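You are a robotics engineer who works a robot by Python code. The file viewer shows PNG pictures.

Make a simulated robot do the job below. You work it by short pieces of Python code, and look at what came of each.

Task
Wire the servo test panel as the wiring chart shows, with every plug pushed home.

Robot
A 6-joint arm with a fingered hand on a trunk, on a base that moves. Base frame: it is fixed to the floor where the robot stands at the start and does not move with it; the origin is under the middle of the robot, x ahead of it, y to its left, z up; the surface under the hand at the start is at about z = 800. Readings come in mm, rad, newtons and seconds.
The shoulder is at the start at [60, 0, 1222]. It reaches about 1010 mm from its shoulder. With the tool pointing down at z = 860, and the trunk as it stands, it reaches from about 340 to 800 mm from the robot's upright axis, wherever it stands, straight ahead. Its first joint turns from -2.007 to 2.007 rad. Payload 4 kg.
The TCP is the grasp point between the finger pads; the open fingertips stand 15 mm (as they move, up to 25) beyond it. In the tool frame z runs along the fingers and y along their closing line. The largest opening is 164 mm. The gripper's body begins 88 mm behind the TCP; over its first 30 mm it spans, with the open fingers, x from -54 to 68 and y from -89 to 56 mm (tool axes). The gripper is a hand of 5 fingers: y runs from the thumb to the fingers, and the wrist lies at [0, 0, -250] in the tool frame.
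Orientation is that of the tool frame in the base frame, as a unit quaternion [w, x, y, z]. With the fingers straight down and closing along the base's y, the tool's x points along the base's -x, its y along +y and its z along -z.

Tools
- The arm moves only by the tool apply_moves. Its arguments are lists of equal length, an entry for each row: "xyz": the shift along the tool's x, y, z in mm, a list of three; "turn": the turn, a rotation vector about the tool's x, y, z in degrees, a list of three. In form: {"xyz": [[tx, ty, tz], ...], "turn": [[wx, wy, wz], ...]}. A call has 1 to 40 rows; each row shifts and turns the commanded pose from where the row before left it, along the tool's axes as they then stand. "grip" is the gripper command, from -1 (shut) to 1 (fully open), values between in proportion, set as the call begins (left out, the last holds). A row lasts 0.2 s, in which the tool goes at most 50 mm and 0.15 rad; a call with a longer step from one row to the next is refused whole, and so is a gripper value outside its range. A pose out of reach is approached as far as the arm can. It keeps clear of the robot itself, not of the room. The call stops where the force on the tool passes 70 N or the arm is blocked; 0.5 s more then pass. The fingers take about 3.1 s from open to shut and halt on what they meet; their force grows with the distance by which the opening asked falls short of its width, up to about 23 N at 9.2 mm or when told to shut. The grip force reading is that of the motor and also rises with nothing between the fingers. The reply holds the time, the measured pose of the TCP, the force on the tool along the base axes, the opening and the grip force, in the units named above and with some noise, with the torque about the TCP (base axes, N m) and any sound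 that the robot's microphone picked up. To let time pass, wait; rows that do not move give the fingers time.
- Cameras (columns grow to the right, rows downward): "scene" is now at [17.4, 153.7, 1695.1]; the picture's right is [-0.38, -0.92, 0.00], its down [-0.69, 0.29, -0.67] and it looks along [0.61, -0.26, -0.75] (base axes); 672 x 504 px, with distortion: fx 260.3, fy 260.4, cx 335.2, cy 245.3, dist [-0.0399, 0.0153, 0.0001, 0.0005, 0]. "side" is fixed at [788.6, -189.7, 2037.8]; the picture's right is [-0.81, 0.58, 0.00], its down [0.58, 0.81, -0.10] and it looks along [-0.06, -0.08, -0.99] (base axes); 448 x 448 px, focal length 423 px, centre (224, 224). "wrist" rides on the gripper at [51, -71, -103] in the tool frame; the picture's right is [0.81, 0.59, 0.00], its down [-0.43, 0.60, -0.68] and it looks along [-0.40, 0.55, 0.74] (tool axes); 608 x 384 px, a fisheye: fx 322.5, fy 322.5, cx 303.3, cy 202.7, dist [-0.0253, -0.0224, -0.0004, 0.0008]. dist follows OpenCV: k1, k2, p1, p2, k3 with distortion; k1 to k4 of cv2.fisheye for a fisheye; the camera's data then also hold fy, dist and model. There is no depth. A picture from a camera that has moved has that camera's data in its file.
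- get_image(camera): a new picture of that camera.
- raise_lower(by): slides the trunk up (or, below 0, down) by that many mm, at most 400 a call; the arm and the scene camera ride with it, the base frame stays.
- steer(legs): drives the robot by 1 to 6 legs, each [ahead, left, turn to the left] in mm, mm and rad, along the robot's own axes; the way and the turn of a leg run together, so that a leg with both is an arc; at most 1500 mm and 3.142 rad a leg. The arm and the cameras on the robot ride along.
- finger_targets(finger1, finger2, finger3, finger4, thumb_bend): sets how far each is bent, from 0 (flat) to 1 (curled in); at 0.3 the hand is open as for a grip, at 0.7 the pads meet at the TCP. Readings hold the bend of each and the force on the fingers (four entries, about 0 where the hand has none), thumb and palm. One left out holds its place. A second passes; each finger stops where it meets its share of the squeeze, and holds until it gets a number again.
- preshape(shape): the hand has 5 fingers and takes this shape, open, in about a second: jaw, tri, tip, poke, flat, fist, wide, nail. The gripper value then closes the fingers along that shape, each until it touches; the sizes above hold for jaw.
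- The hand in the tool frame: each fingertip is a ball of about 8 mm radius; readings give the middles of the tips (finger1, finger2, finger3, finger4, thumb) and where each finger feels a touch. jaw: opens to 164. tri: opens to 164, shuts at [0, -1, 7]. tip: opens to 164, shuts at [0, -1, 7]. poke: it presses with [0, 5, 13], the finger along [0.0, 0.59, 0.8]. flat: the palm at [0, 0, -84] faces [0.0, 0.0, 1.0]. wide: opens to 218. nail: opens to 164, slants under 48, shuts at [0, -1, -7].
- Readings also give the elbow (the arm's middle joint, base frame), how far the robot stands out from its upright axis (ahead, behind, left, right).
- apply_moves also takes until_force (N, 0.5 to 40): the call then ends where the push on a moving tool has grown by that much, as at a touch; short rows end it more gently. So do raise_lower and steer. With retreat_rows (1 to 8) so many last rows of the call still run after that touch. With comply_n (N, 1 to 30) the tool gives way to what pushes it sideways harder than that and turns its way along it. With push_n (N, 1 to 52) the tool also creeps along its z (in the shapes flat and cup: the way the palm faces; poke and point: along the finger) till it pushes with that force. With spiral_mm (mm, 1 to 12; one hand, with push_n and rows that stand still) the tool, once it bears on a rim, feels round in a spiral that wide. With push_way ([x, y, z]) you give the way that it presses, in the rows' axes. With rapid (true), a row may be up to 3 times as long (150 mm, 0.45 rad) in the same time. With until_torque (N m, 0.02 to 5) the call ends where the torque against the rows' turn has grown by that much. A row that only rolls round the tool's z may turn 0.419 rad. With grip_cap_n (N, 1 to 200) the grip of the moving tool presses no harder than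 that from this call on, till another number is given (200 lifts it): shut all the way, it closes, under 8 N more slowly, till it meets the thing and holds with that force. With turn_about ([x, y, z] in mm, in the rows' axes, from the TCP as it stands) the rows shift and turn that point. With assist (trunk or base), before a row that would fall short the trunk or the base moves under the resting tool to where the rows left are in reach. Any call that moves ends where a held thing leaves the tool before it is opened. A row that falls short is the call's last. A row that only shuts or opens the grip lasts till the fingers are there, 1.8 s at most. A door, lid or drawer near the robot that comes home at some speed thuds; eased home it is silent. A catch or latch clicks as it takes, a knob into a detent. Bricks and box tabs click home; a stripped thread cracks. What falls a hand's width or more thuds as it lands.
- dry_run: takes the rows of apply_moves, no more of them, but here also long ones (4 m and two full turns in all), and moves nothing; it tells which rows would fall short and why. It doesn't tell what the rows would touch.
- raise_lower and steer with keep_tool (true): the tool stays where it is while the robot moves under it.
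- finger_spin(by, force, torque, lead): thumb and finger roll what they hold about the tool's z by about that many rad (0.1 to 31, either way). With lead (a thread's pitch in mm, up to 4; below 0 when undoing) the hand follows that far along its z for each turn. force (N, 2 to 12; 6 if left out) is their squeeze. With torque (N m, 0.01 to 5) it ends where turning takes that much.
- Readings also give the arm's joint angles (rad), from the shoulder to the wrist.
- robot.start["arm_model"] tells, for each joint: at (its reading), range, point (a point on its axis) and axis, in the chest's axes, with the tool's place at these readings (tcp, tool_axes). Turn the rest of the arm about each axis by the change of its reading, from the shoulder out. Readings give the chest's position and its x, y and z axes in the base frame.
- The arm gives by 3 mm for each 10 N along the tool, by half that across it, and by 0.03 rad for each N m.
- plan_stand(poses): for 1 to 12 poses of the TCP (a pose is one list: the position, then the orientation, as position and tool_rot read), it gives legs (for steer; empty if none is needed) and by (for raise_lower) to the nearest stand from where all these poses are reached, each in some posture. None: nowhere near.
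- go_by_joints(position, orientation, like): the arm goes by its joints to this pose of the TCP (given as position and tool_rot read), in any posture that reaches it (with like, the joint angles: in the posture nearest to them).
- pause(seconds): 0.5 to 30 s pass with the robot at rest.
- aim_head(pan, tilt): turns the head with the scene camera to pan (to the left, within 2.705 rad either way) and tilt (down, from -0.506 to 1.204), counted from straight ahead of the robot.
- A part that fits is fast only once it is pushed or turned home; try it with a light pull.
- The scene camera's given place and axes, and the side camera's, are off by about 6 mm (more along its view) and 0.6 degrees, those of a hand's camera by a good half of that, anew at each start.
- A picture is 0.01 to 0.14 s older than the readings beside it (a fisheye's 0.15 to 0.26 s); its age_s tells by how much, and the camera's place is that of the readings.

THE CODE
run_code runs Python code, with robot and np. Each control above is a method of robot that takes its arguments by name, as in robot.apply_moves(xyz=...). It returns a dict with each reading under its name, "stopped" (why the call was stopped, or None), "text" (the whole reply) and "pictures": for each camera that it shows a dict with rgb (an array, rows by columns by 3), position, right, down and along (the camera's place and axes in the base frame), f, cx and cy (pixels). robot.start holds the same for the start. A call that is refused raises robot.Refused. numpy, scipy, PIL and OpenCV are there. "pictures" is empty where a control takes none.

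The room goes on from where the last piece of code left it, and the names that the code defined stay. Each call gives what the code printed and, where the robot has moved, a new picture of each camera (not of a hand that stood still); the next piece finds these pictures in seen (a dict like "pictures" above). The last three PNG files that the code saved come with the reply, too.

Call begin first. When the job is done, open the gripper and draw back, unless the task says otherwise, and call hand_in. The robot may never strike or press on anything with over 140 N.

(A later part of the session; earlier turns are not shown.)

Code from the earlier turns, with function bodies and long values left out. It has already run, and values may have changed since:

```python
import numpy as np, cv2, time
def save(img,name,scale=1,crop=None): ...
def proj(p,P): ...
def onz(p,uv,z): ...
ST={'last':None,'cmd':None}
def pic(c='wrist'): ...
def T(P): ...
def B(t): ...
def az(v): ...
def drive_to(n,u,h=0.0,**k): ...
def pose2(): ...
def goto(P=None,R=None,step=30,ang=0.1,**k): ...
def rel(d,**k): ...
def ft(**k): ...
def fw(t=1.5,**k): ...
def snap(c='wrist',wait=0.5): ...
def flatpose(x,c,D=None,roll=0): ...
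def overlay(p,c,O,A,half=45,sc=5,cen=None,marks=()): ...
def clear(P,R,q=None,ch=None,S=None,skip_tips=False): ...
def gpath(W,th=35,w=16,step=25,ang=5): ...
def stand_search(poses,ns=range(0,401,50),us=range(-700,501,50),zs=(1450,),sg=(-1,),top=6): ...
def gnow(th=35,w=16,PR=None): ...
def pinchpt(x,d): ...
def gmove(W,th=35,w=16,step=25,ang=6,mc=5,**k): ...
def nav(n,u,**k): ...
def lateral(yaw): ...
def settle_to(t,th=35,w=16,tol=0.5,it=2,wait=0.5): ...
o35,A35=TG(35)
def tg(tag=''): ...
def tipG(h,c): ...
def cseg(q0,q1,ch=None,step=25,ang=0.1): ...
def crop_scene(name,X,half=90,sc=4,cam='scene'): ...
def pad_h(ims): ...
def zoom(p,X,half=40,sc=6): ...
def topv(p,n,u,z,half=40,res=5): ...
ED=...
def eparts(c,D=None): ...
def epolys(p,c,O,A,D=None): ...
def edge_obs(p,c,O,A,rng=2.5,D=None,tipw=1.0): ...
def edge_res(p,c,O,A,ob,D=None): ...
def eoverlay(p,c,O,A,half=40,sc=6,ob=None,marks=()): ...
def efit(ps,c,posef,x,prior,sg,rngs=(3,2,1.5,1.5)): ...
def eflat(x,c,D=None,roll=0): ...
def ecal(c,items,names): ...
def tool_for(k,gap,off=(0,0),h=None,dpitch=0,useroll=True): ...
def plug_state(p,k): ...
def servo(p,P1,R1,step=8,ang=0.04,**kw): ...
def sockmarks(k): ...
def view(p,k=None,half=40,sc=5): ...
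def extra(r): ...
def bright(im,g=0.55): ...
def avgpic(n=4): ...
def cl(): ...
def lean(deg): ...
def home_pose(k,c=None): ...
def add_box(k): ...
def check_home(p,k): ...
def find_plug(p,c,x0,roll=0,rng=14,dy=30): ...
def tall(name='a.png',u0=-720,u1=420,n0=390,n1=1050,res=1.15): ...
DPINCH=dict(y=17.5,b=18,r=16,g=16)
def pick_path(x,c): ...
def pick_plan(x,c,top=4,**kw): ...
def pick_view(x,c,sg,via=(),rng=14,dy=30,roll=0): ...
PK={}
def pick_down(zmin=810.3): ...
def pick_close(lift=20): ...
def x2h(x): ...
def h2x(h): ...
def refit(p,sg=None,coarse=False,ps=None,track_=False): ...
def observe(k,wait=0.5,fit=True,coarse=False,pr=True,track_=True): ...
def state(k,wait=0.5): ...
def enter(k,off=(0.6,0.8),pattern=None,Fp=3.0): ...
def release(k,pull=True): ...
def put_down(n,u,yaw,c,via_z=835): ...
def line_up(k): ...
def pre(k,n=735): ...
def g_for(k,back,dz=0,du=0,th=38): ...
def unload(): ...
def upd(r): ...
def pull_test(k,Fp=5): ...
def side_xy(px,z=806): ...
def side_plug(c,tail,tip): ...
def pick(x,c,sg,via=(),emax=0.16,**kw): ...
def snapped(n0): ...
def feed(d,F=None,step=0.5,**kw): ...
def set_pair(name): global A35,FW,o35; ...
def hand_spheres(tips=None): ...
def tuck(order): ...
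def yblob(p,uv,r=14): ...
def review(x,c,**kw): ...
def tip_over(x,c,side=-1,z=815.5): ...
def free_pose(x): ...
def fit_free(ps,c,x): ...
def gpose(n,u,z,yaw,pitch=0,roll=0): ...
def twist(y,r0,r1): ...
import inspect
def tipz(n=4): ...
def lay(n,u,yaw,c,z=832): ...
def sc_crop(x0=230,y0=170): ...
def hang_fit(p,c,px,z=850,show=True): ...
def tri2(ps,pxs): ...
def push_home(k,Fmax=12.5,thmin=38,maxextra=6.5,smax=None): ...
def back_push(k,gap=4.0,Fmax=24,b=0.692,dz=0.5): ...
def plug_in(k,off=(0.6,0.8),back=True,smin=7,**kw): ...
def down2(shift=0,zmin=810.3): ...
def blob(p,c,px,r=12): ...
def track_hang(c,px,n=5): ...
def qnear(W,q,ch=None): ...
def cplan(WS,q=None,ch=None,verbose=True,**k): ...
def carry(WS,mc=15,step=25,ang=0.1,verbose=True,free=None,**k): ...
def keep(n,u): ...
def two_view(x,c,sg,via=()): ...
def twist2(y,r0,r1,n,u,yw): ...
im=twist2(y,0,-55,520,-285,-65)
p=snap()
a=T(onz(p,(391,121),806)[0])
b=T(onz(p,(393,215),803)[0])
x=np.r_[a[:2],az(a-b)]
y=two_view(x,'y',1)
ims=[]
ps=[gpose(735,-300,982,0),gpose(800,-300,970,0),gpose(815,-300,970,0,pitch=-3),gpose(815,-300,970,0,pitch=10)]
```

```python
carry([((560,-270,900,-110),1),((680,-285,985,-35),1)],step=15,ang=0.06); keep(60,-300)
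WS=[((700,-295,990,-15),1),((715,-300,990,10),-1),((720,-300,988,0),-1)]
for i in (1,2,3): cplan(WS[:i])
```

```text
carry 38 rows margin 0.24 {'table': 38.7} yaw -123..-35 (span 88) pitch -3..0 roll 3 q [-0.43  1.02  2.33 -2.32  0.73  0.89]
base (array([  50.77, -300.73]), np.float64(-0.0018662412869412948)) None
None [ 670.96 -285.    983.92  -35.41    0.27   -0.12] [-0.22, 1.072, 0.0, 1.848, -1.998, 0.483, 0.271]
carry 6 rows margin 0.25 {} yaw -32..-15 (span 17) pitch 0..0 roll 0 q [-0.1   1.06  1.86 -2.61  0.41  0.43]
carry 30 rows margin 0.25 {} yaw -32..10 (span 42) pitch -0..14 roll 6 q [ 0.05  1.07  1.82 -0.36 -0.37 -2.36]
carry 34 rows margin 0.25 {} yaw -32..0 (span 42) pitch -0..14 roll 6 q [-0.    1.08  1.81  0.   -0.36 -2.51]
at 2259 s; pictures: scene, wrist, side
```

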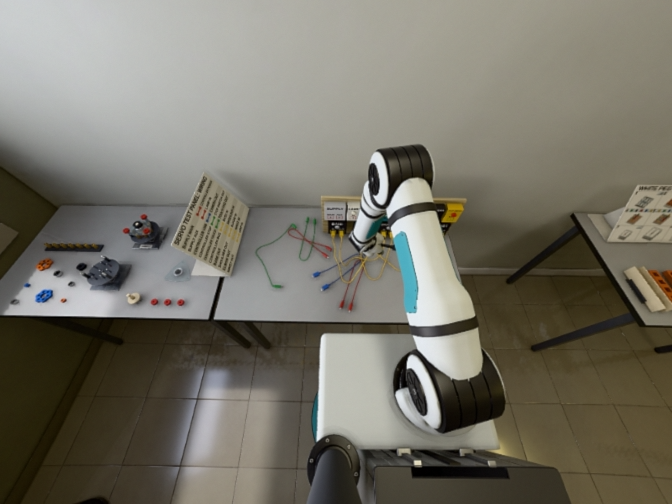

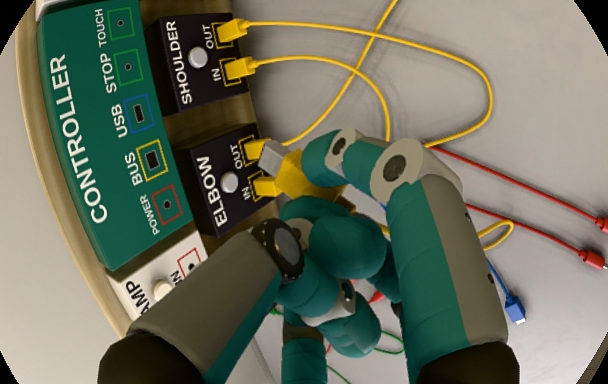

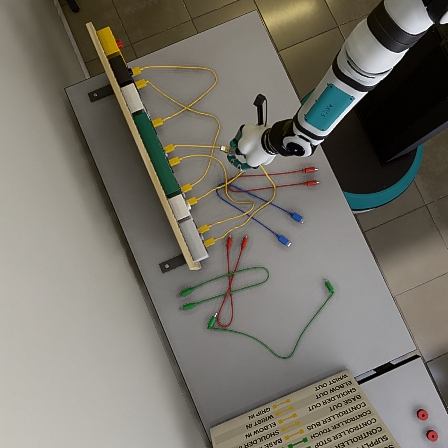

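```python
carry(WS,step=15,ang=0.06); keep(210,-300); carry([pre('BUS')],step=12); tg(); print(ST['last']['joint angles']); plug_in('BUS')
```

```text
carry 35 rows margin 0.25 {} yaw -32..0 (span 42) pitch -0..14 roll 6 q [-0.    1.08  1.81  0.   -0.36 -2.51]
base (array([ 209.89, -300.78]), np.float64(-0.006768513185188646)) None
None [ 721.5  -304.33  989.38   -0.01    0.05    0.17] [0.005, 0.995, 0.0, 2.262, -0.014, -0.728, -2.51]
carry 2 rows margin 0.33 {} yaw -0..0 (span 0) pitch -0..-0 roll 0 q [-0.01  1.02  2.21  0.   -0.7  -2.51]
 b [0.68, 0.8, 0.68, 0.93, 1.0] f3 [ 2.07 13.81  2.92] f1 [  2.13 -14.62   3.44] ff [7.2, 0.1, 7.3, 0.1, 0.1]
[-0.01, 1.014, 0.0, 2.215, -0.002, -0.698, -2.508]
tip [-65.79  -3.9   17.9 ] ang [ -7.8 -13.1   0. ] x [ 18.5  -0.2  -1.4  -8.  -13.2  -0.1] e 0.85 nl 3 F [-0.4 -0.   0. ] ff 7.1 7.2
tip [-23.86   0.55  -3.02] ang [2.3 2.6 0.4] x [ 17.7  -0.2  -1.3  -5.5 -10.4  -0.2] e 1.14 nl 3 F [0.2 0.  0.2] ff 7.2 7.0
  probe [0. 0.] tip [ 1.16 -0.72  1.11] F [-1.2  0.3  0.4] depth 0.4 stopped
  probe [1.3 0. ] tip [ 0.67 -0.64  0.69] F [-1.7  0.4  0. ] depth -0.3 stopped
  probe [0.  1.3] tip [ 1.99 -1.16  2.21] F [-1.3  0.6  0.3] depth 1.2 stopped
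  probe [-1.3  0. ] tip [ 2.17 -2.67  0.93] F [-1.8  0.5  0.9] depth 1.1 stopped
  probe [ 0.  -1.3] tip [ 0.47 -2.08 -0.33] F [-1.5  0.5  0.2] depth -0.4 stopped
  probe [1.3 1.3] tip [ 1.46 -0.32  1.25] F [-1.3 -0.2 -0.2] depth 0.7 stopped
  probe [-1.3  1.3] tip [ 4.53 -2.85  1.45] F [-2.6  0.3  0.7] depth 3.0 
  push depth/force 4.6/2.8(0.3,0.8;-0) 5.7/4.3(0.5,0.9;-1) 7.6/4.6(0.1,1.4;-1) 8.2/4.7(0.2,0.0;-1) 9.5/6.9(0.3,0.8;-2) 10.7/8.4(1.1,1.1;-2) 11.0/9.5(0.7,1.1;-2) 11.6/10.7(0.6,1.3;-2) 13.3/12.2(0.5,1.6;-2) 14.8/12.3(1.5,2.1;-2) 14.9/11.9(1.3,2.0;-2) 16.5/11.8(0.0,2.3;-1) 17.2/12.1(0.9,1.7;-2) 20.4/10.0(0.4,0.9;-1) ff [7.5, 2.8, 8.4, 0.0, 0.1, 0.1] {'mods': 2.1}
   [2363.8] heard: snap
  back push -44.1/0.6 -42.5/0.1 -41.2/1.4 -39.7/1.6 -36.5/3.5 -36.8/6.6 -36.5/7.8
home check BUS [-0.81 -0.    0.47  0.17 -2.75  0.14] e 0.40 nl 2
done: ['WR_OUT', 'GRIP_IN', 'ELB_OUT', 'WR_IN', 'SH_OUT', 'ELB_IN', 'SH_IN', 'BASE_OUT', 'BASE_IN', 'BUS']
at 2375 s; pictures: scene, wrist, side, a.png
```

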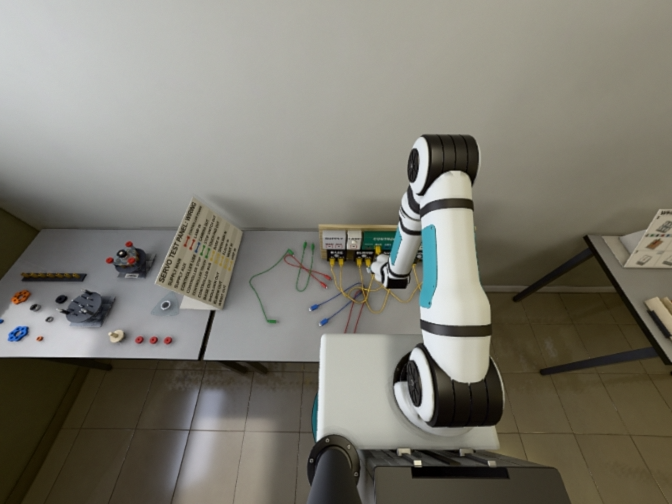

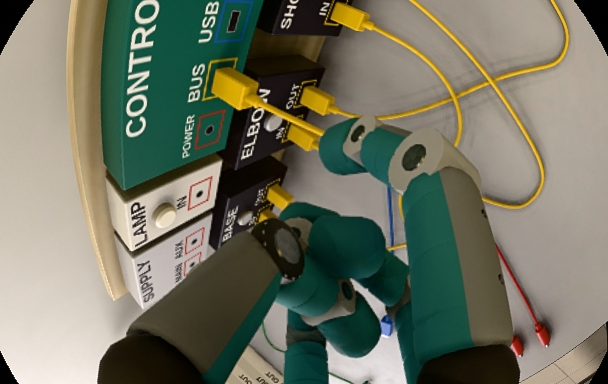

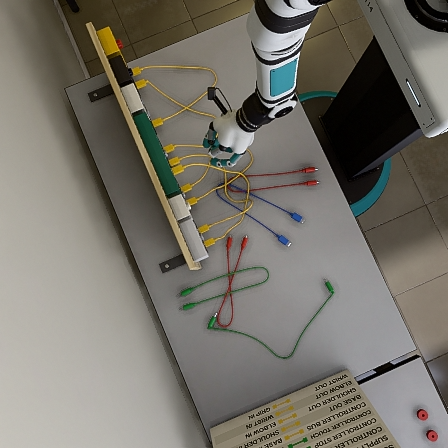

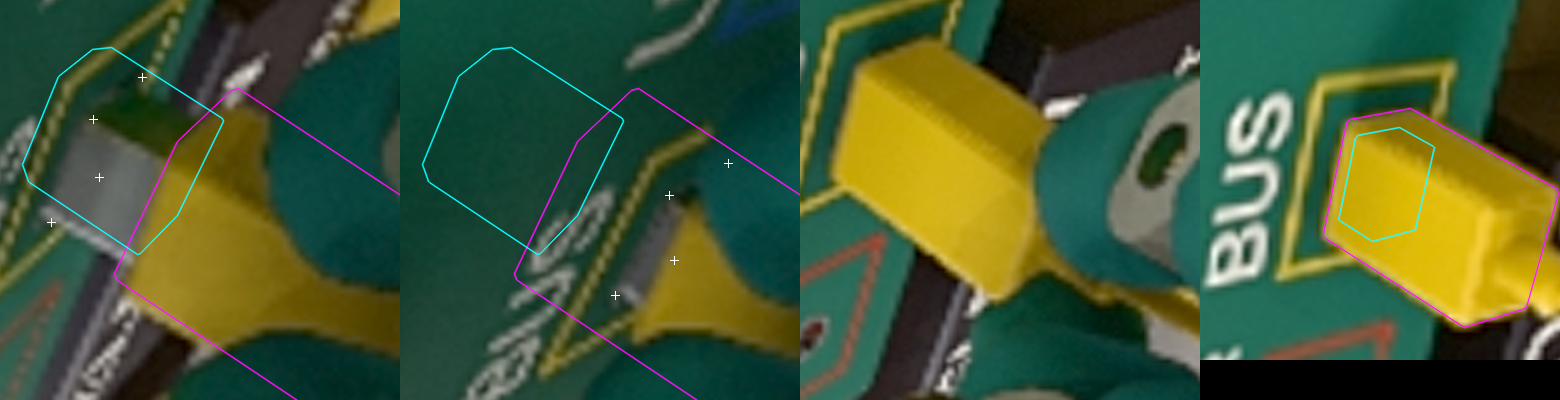

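```python
gmove([(700,-290,1010,0)]); gmove([(640,-150,1000,0)]); gmove([(630,-130,950,0)]); p=snap()
save(pad_h([topv(p,680,-190,804,half=110,res=4),p['rgb']]),'a.png')
```

```text
at 2379 s; pictures: scene, wrist, side, a.png
```

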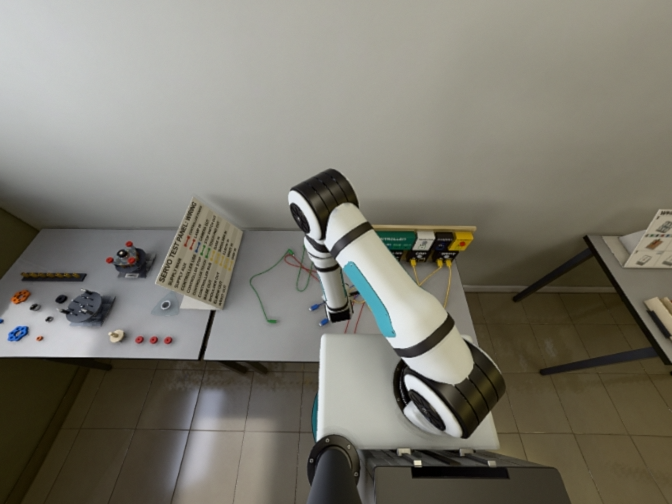

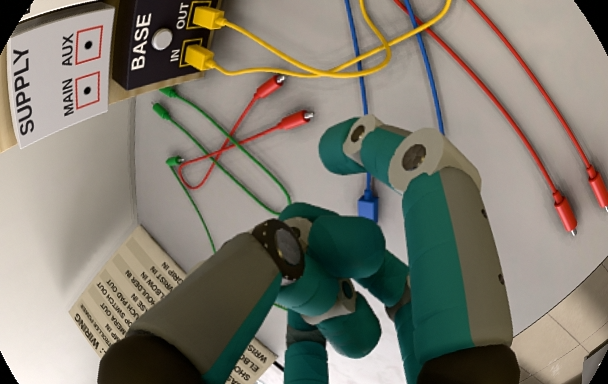

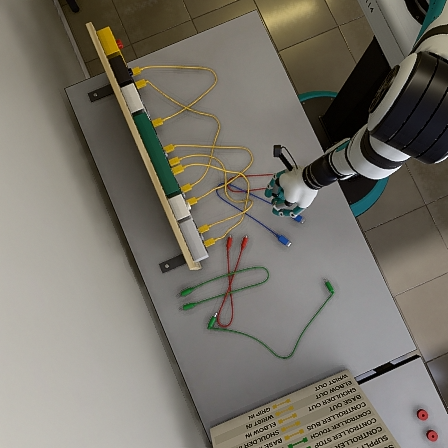

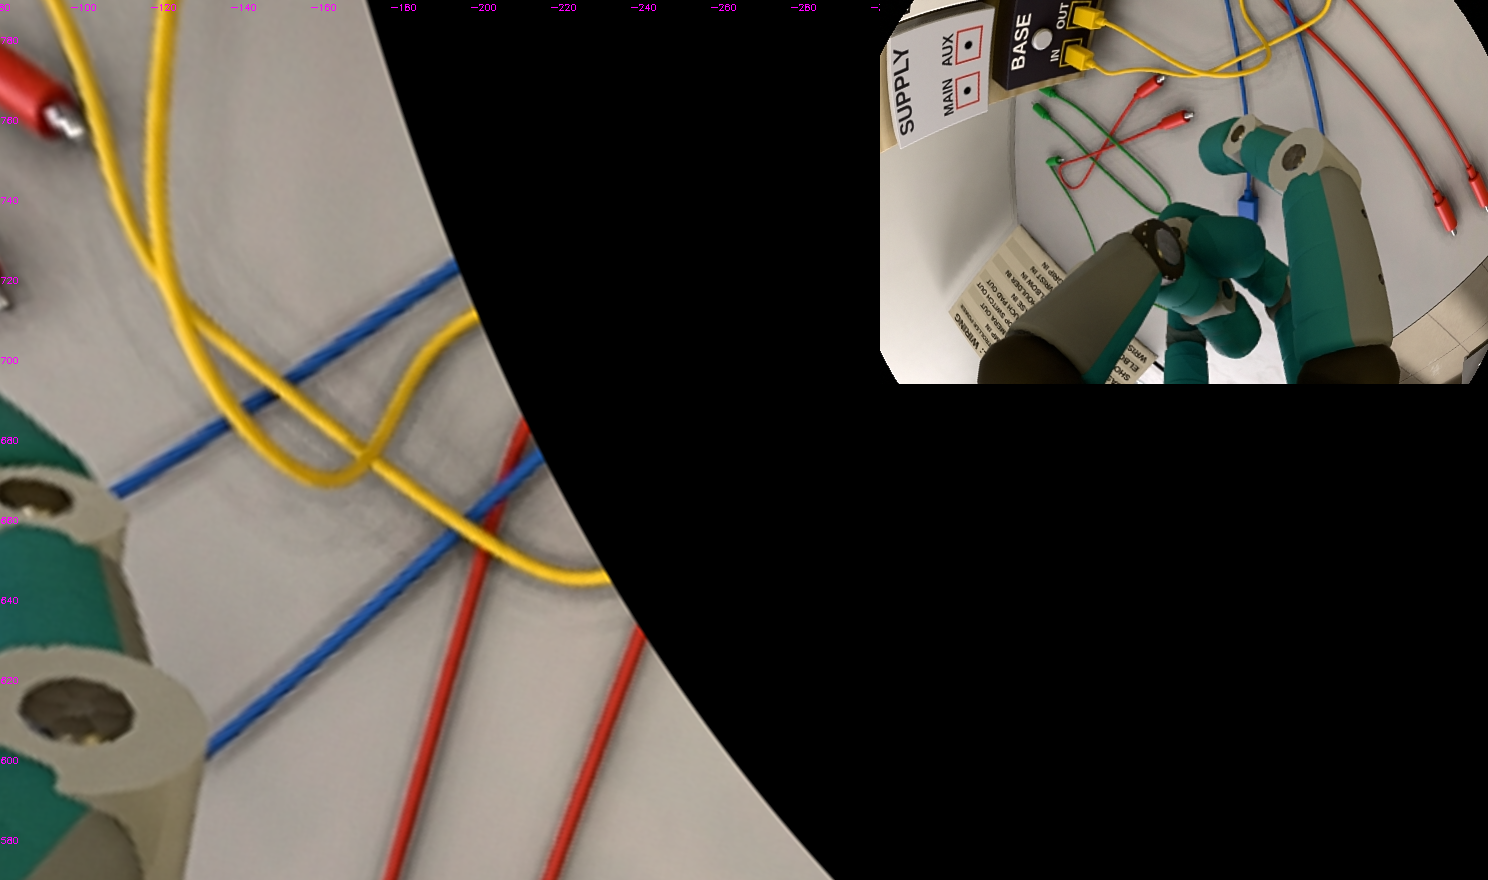

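```python
gmove([(680,-250,1020,0)]); x=side_plug('b',(289,214),(303,221)); save(topv(pic('side'),580,-40,806,half=80,res=4),'a.png')
ps=gpath(pick_path(x,'b'),step=60)
for r in stand_search(ps,sg=(-1,),top=5): print(*r)
```

```text
side fit [547.5  -60.76 125.48] 0.06
0.39 200 -350 1450 0.41 0.6 [-0.37, 1.32, 0.0, 1.86, -1.77, -0.6, -2.57] [-0.39, 1.23, 0.0, 1.84, -1.89, -0.63, -2.39]
0.39 150 -300 1450 0.55 0.63 [-0.21, 1.33, 0.0, 1.76, -2.04, -0.63, -2.44] [-0.25, 1.24, 0.0, 1.75, -2.12, -0.68, -2.29]
0.38 150 -200 1450 0.51 0.62 [0.03, 1.33, 0.0, 1.79, -2.25, -0.63, -2.48] [-0.02, 1.24, 0.0, 1.79, -2.29, -0.68, -2.36]
0.38 150 -250 1450 0.52 0.62 [-0.09, 1.33, 0.0, 1.79, -2.13, -0.63, -2.47] [-0.13, 1.24, 0.0, 1.78, -2.2, -0.68, -2.33]
0.38 150 -350 1450 0.61 0.64 [-0.33, 1.34, 0.0, 1.73, -1.97, -0.64, -2.38] [-0.35, 1.25, 0.0, 1.7, -2.07, -0.68, -2.23]
at 2381 s; pictures: scene, wrist, side, a.png
```

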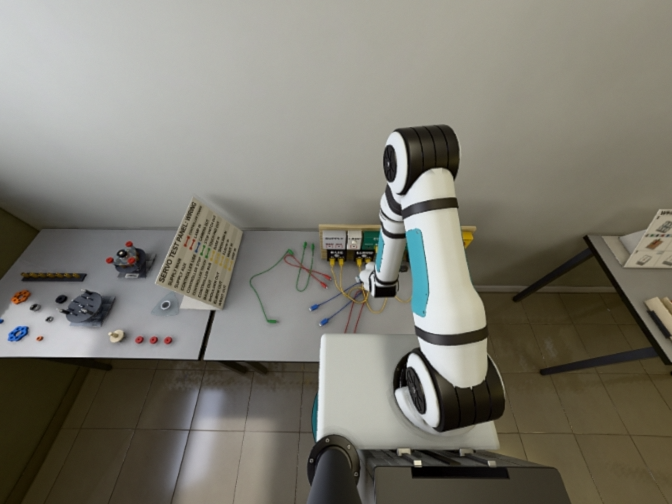

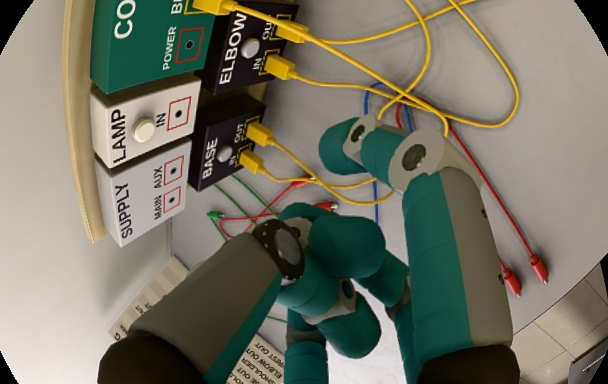

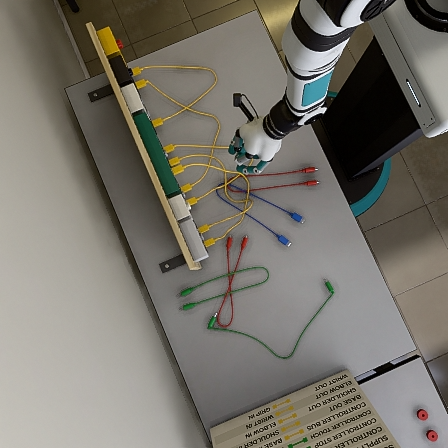

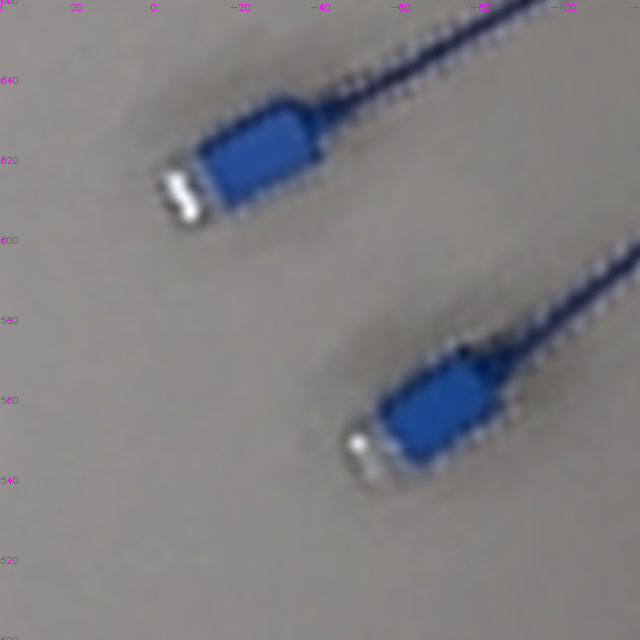

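```python
print(ST['last']['bend'],ST['last']['fingertips'],ST['last']['finger forces']); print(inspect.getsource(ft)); 
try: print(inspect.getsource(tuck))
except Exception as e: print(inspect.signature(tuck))
nav(130,-270); W=pick_path(x,'b'); ft(finger1=0.635,finger3=0.635); carry([((600,-150,980,70),-1),(W[0],-1)],step=30,ang=0.12)
g=pinchpt(x,18); v=g+44*lateral(x[2]); gmove([(*v,843,x[2])]); pa=snap(); x,e=find_plug(pa,'b',x); print(x,e)
v=g+50*lateral(x[2]); gmove([(*v,862,x[2]-25)]); pb=snap()
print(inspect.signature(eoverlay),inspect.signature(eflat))
save(pad_h([overlay(q,'b',*flatpose(x,'b'),half=55,sc=5) for q in (pa,pb)]),'a.png')
```

```text
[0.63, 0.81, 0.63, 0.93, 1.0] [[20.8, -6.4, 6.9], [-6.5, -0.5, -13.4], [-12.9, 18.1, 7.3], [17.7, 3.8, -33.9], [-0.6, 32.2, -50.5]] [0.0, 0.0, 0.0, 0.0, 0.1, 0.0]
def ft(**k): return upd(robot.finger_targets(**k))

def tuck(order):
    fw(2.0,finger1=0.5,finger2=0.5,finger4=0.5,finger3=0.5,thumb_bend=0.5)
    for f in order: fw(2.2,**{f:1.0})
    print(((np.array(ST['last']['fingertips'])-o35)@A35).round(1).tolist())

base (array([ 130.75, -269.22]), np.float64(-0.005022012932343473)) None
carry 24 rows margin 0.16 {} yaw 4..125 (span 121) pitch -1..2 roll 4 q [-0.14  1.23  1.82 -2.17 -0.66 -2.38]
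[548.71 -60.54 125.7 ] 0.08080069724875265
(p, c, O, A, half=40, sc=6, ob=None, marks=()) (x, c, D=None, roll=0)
at 2393 s; pictures: scene, wrist, side, a.png
```

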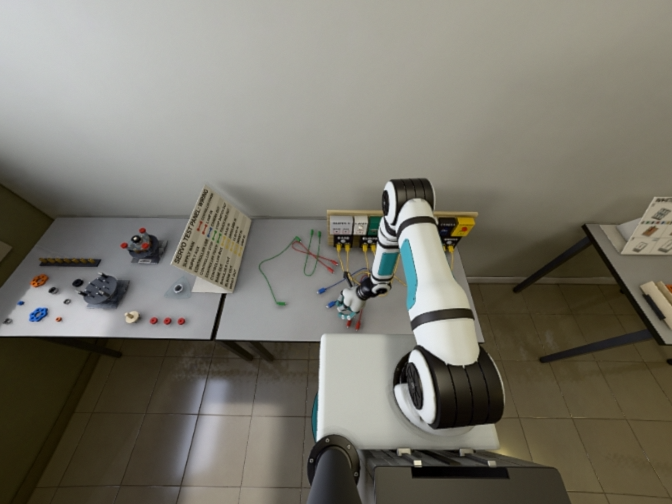

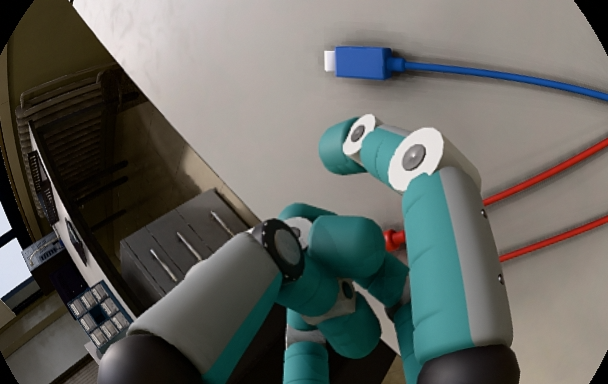

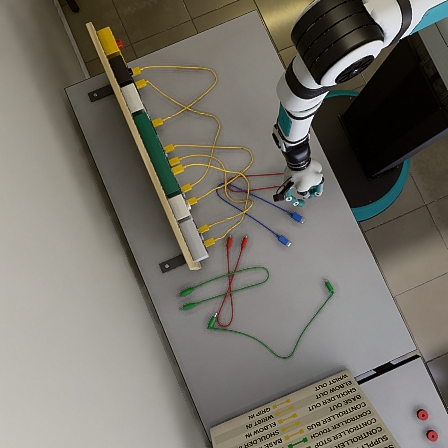

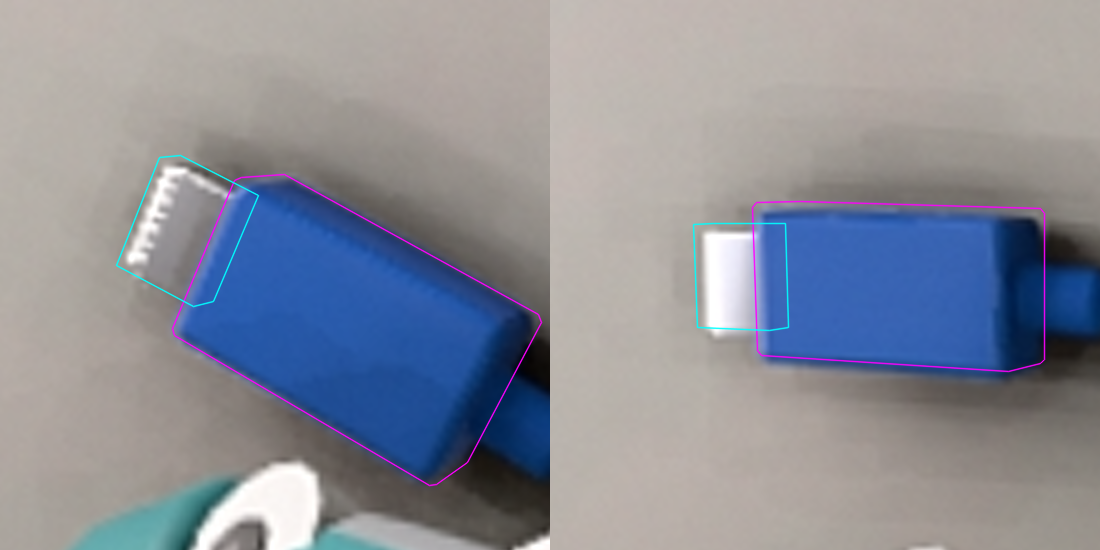

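```python
gmove([(*v,930,x[2])]); tuck(['thumb_bend','finger4','finger2']); fw(1.5,finger1=0.635,finger3=0.635); print(ST['last']['bend'],ST['last']['fingertips'])
xs,obs=ecal('b',[(pa,x,None),(pb,x,None)],['L','W','H','tl','tw','th'])
save(pad_h([eoverlay(q,'b',*eflat(xx,'b'),half=55,sc=5,ob=o) for q,xx,o in zip((pa,pb),xs,obs)]),'a.png')
```

```text
[[-8.0, -46.9, -5.3], [-6.1, -1.2, 18.7], [-7.6, 46.6, -6.4], [-25.9, -8.9, 25.8], [-46.4, 18.4, 31.8]]
[0.63, 0.79, 0.63, 0.9, 1.0] [[21.1, -7.3, 6.0], [0.7, -1.1, -12.3], [-13.3, 17.5, 5.2], [14.9, 3.9, -28.7], [0.1, 30.7, -46.6]]
{'L': 27.49, 'W': 16.97, 'H': 11.55, 'c': 0.5, 'tl': 9.82, 'tw': 11.46, 'th': 2.96, 'tc': 1.0} 0.2732492595907045
[549.14 -61.3  126.16]
[548.54 -61.74 125.66]
at 2410 s; pictures: scene, wrist, side, a.png
```

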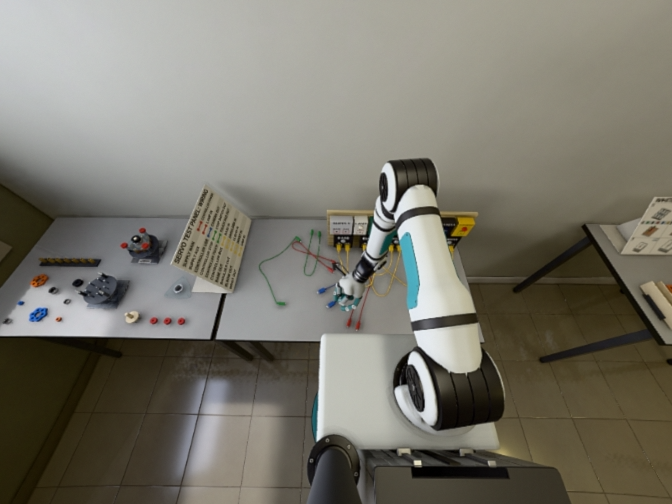

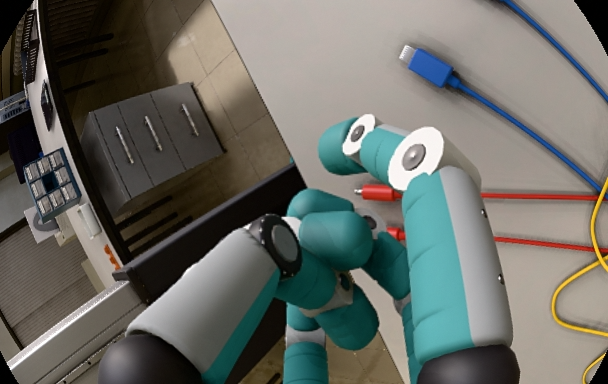

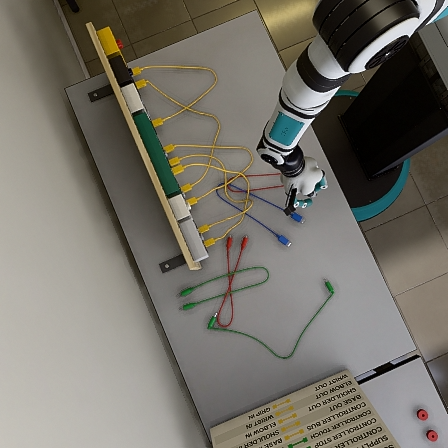

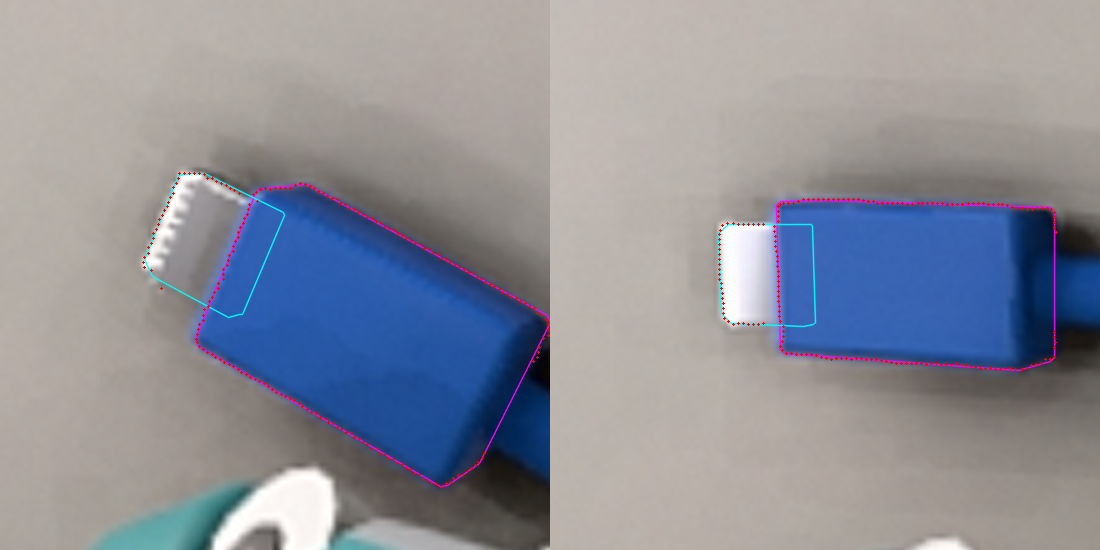

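```python
ED['b'].update(L=27.3,W=17.0,H=11.5,tl=9.8,tw=12.0,th=4.5,tc=0.8)
for f in ('thumb_bend','finger4','finger2'): fw(1.5,**{f:1.0})
print(ST['last']['bend'],ST['last']['fingertips'],ST['last']['finger forces'])
DPINCH['b']=19; PK.update(x=np.array([548.9,-61.3,125.9]),c='b',roll=0); ims=[]
try: ims.append(pick_down()); ims.append(pick_close())
finally:
    if ims: save(pad_h(ims),'a.png')
```

```text
[0.63, 0.8, 0.63, 0.91, 1.0] [[21.1, -7.3, 6.0], [-0.4, -3.4, -12.4], [-13.3, 17.5, 5.2], [15.6, 4.3, -31.2], [-0.1, 30.8, -48.1]] [0.0, 0.0, 0.0, 0.1, 0.0, 0.0]
down at [561.17 -77.52 812.35] want [560.04 -76.69] touch [(1, np.float64(802.0)), (3, np.float64(801.3))] F [-0.07, 0.15, 2.02]
 b [0.67, 0.8, 0.68, 0.92, 1.0] f3 [ 1.04 13.28  3.29] f1 [  1.43 -13.32   3.08] ff [8.5, 0.1, 8.5, 0.1, 0.1]
touch [ 0.9  -9.23  2.63] [0.99 8.26 2.84]
h [19.76  0.16 -0.66  2.02  5.59 -0.07] e 0.39
at 2432 s; pictures: scene, wrist, side, a.png
```

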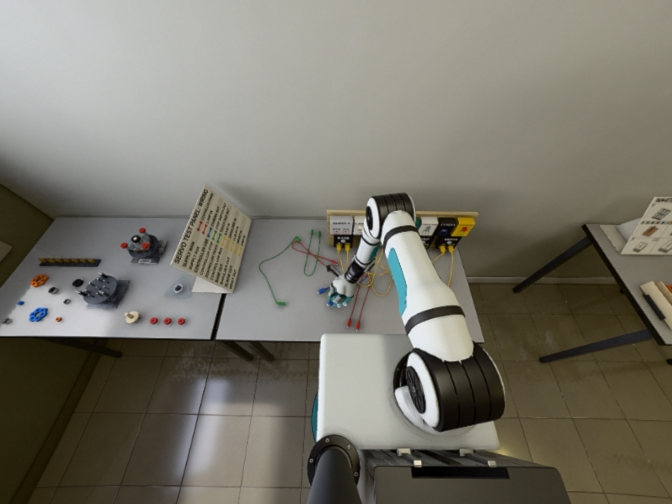

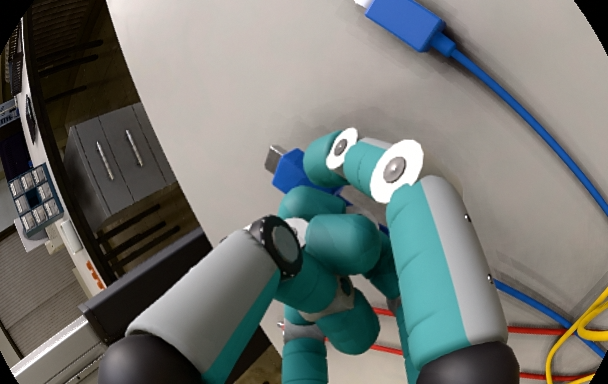

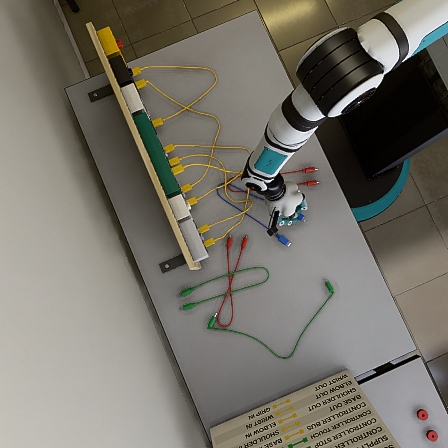

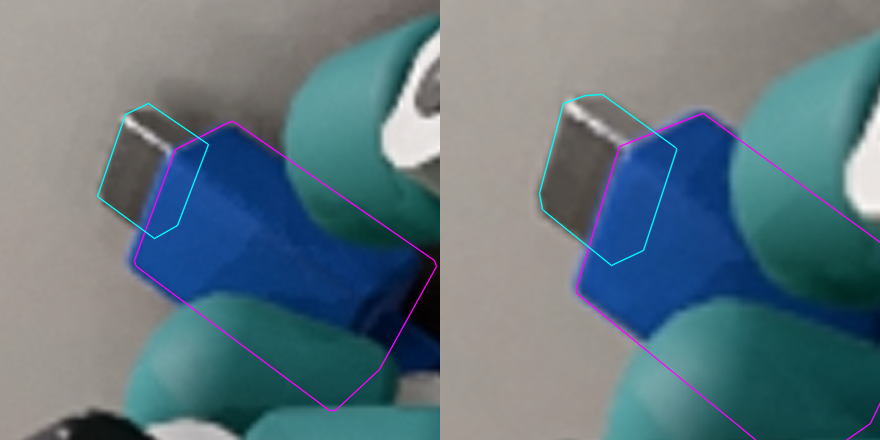

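```python
gmove([(520,0,850,115),(490,70,855,108)],step=8); tg(); print(T(ST['last']['ft_force']))
tall(u0=-420,u1=320,n0=400,n1=900,res=1.6)
```

```text
b [0.67, 0.8, 0.68, 0.92, 1.0] f3 [ 1.04 13.28  3.29] f1 [  1.43 -13.32   3.08] ff [8.4, 0.0, 8.4, 0.0, 0.0]
[-0.69  0.36  0.  ]
at 2437 s; pictures: scene, wrist, side, a.png
```

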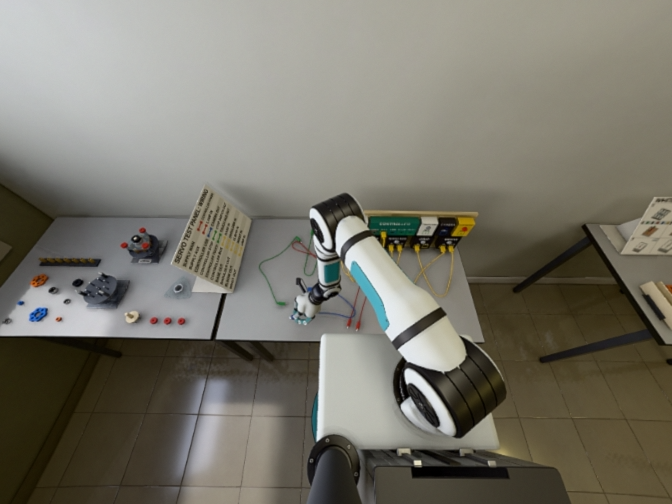

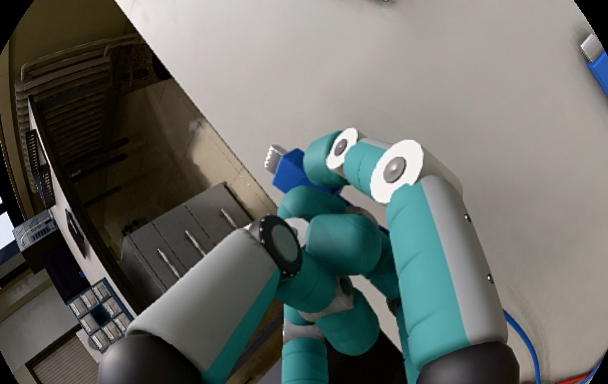

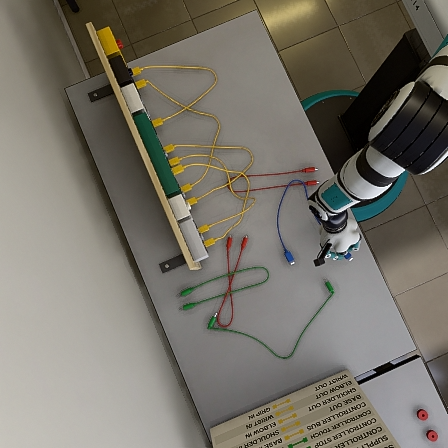

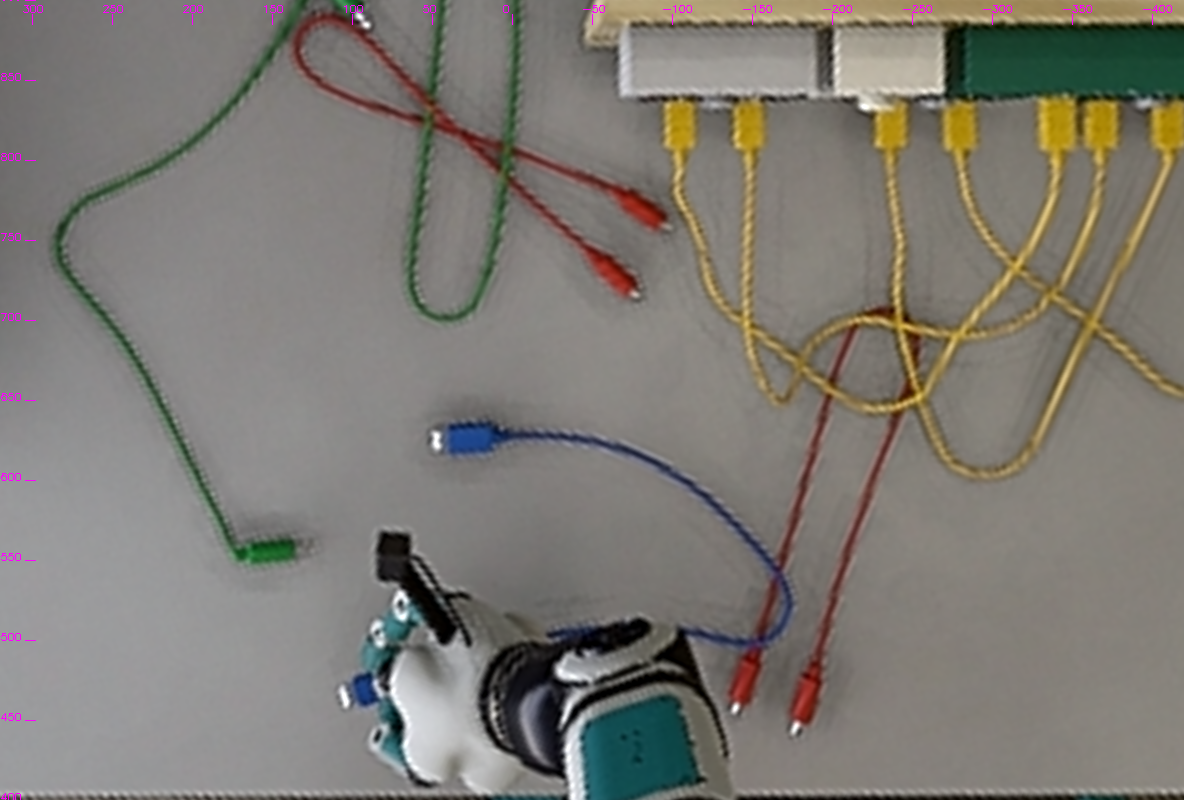

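```python
gmove([(520,20,960,85)],step=12); keep(-90,-60)
WS=[((540,-20,1100,65,-10),0),((545,-30,1250,45,-22),0),((545,-40,1388,28,-27),0)]
carry(WS,step=12,ang=0.05); tg(); upd(robot.pause(seconds=2)); p=snap()
```

```text
base (array([-90.83, -59.7 ]), np.float64(-0.008308427792132506)) None
None [519.18  20.52 960.62  84.84   0.15  -0.09] [0.105, 1.23, 0.0, 1.504, -2.098, -0.724, -1.88]
carry 38 rows margin 0.30 {} yaw 83..28 (span 55) pitch -27..-1 roll 0 q [ 0.21  0.16  2.27 -1.24 -0.65 -1.73]
 b [0.68, 0.8, 0.68, 0.92, 1.0] f3 [ 1.04 13.28  3.29] f1 [  1.43 -13.32   3.08] ff [8.4, 0.0, 8.4, 0.0, 0.0]
at 2460 s; pictures: scene, wrist, side
```

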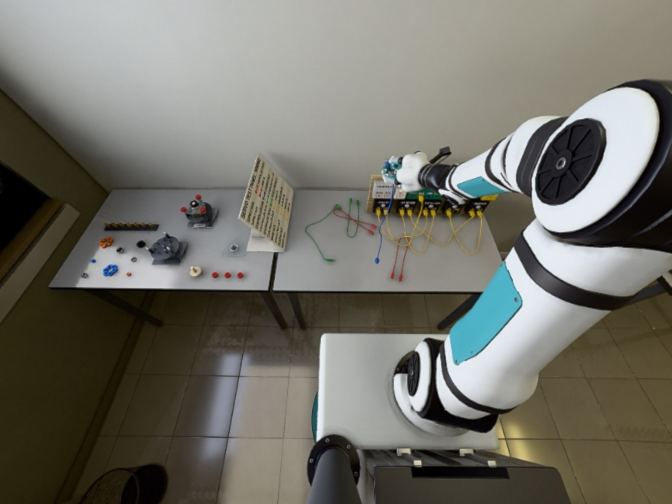

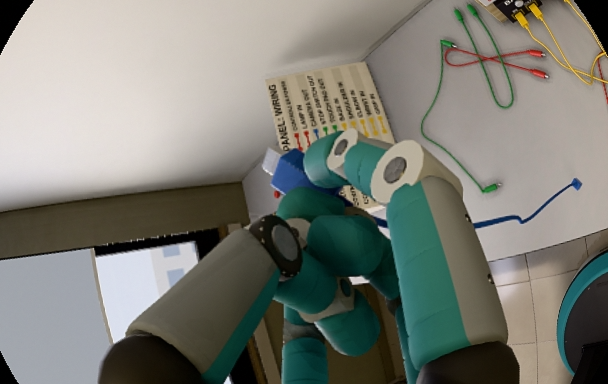

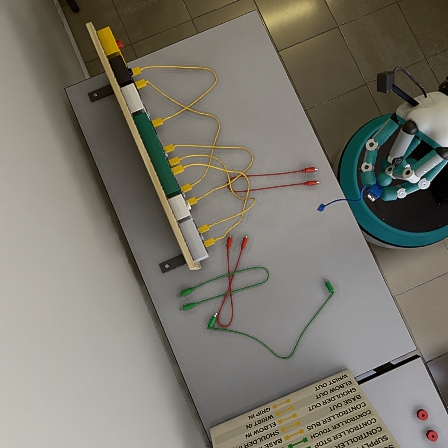

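```python
drive_to(-95,-510); upd(robot.pause(seconds=10)); g=gnow(); print(g)
def hang(c,drop=515):
    g=gnow(); p=snap(); s=pic('scene'); sdp=pic('side'); a=np.radians(g[3]); X=np.array([g[0]-45*np.cos(a),g[1]-45*np.sin(a),g[2]-drop])
    pw=blob(p,c,proj(p,B(X))[0],22); ray_=T(onz(p,pw,X[2])[0]); ps_=blob(sdp,c,proj(sdp,B(ray_))[0],9); pc=blob(s,c,proj(s,B(ray_))[0],6)
    X=tri2([p,s,sdp],[pw,pc,ps_]); print('hang at',X); ims=[zoom(q,u,15,12) for q,u in((p,pw),(s,pc),(sdp,ps_))]
    if c in 'yb':
        Xh,b=hang_fit(p,c,pw,z=X[2]-13); ims.append(overlay(p,c,*b[3],half=15,sc=12))
    save(pad_h(ims),'a.png'); return X
X=hang('b')
```

```text
base (array([ -92.39, -514.16]), np.float64(0.0015079262268450355)) None
[ 543.32 -489.69 1387.9    28.63  -27.07    0.01]
hang at [ 507.83 -516.61  883.9 ]
(0, 4.19, [-1.0, -1.0, 6.0, 10.0])
(15, 3.86, [-1.0, -1.0, 5.0, 10.0])
(30, 3.5, [-2.0, -1.0, 2.0, 11.0])
(45, 3.49, [-1.0, -1.0, -1.0, 10.0])
(60, 3.91, [-1.0, -1.0, -1.0, 7.0])
(75, 3.77, [-1.0, -1.0, 0.0, 4.0])
(90, 3.55, [-1.0, -1.0, 1.0, 3.0])
(105, 3.04, [-1.0, -1.0, 1.0, 1.0])
(120, 2.48, [-1.0, -1.0, 1.0, -1.0])
(135, 2.76, [-1.0, -1.0, 1.0, -3.0])
(150, 3.45, [-1.0, -1.0, 2.0, -3.0])
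(165, 4.05, [-1.0, -1.0, 3.0, -6.0])
at 2473 s; pictures: scene, wrist, side, a.png
```

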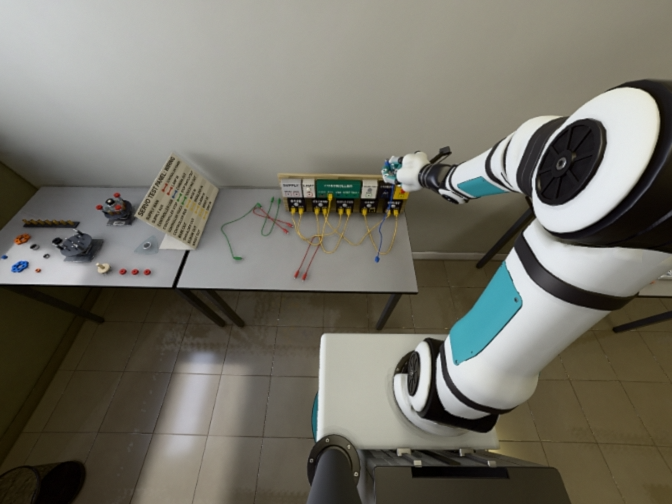

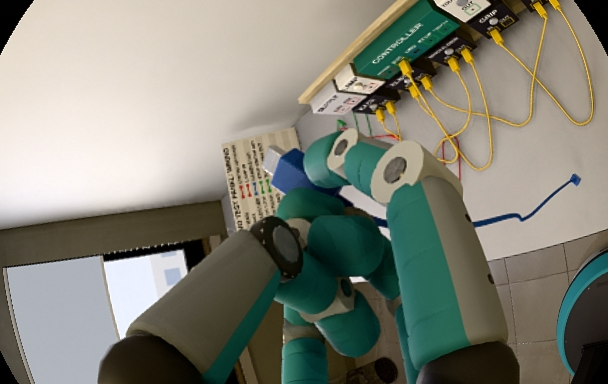

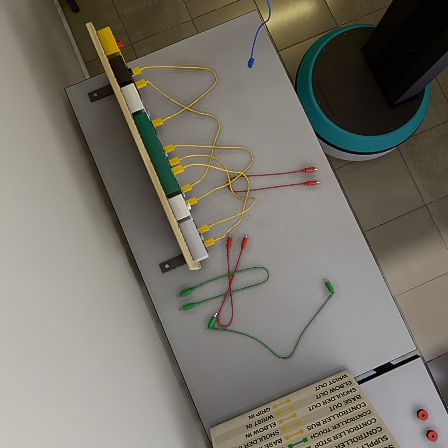

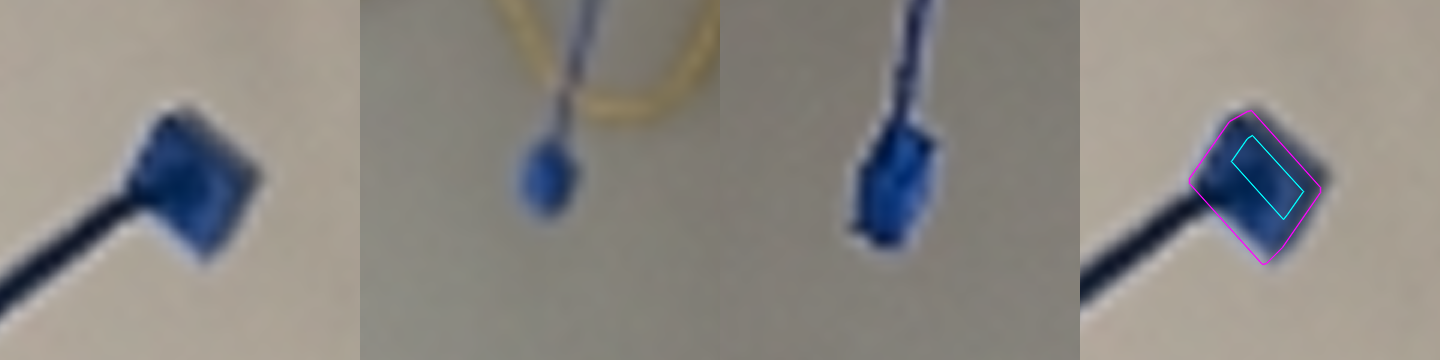

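```python
drive_to(-88,-390); upd(robot.pause(seconds=10)); g=gnow(); print(g)
def laydown(X,dirn):
    g=gnow(); zt=g[2]-(X[2]-24-800); d=np.array([np.cos(np.radians(dirn)),np.sin(np.radians(dirn))]); yw,pt=g[3],g[4]
    gmove([(*g[:2],zt,yw,pt)],step=5); upd(robot.pause(seconds=1))
    gmove([(*(g[:2]+d*35),zt-10,yw,pt),(*(g[:2]+d*70),zt-37,yw,pt),(*(g[:2]+d*95),zt-77,yw,pt),(*(g[:2]+d*115),zt-115,yw,pt)],step=5)
laydown(X,-54); p=snap(); sdp=pic('side'); save(pad_h([p['rgb'],topv(sdp,530,-410,806,half=80,res=3)]),'a.png'); print(gnow(),ST['last']['joint angles'])
```

```text
base (array([ -88.69, -392.71]), np.float64(-0.002375330757580174)) None
[ 547.46 -369.63 1388.3    28.31  -27.13    0.01]
[ 613.38 -464.   1211.91   28.33  -27.16    0.  ] [0.374, 0.74, 0.0, 1.951, -1.141, -0.84, -2.049]
at 2497 s; pictures: scene, wrist, side, a.png
```

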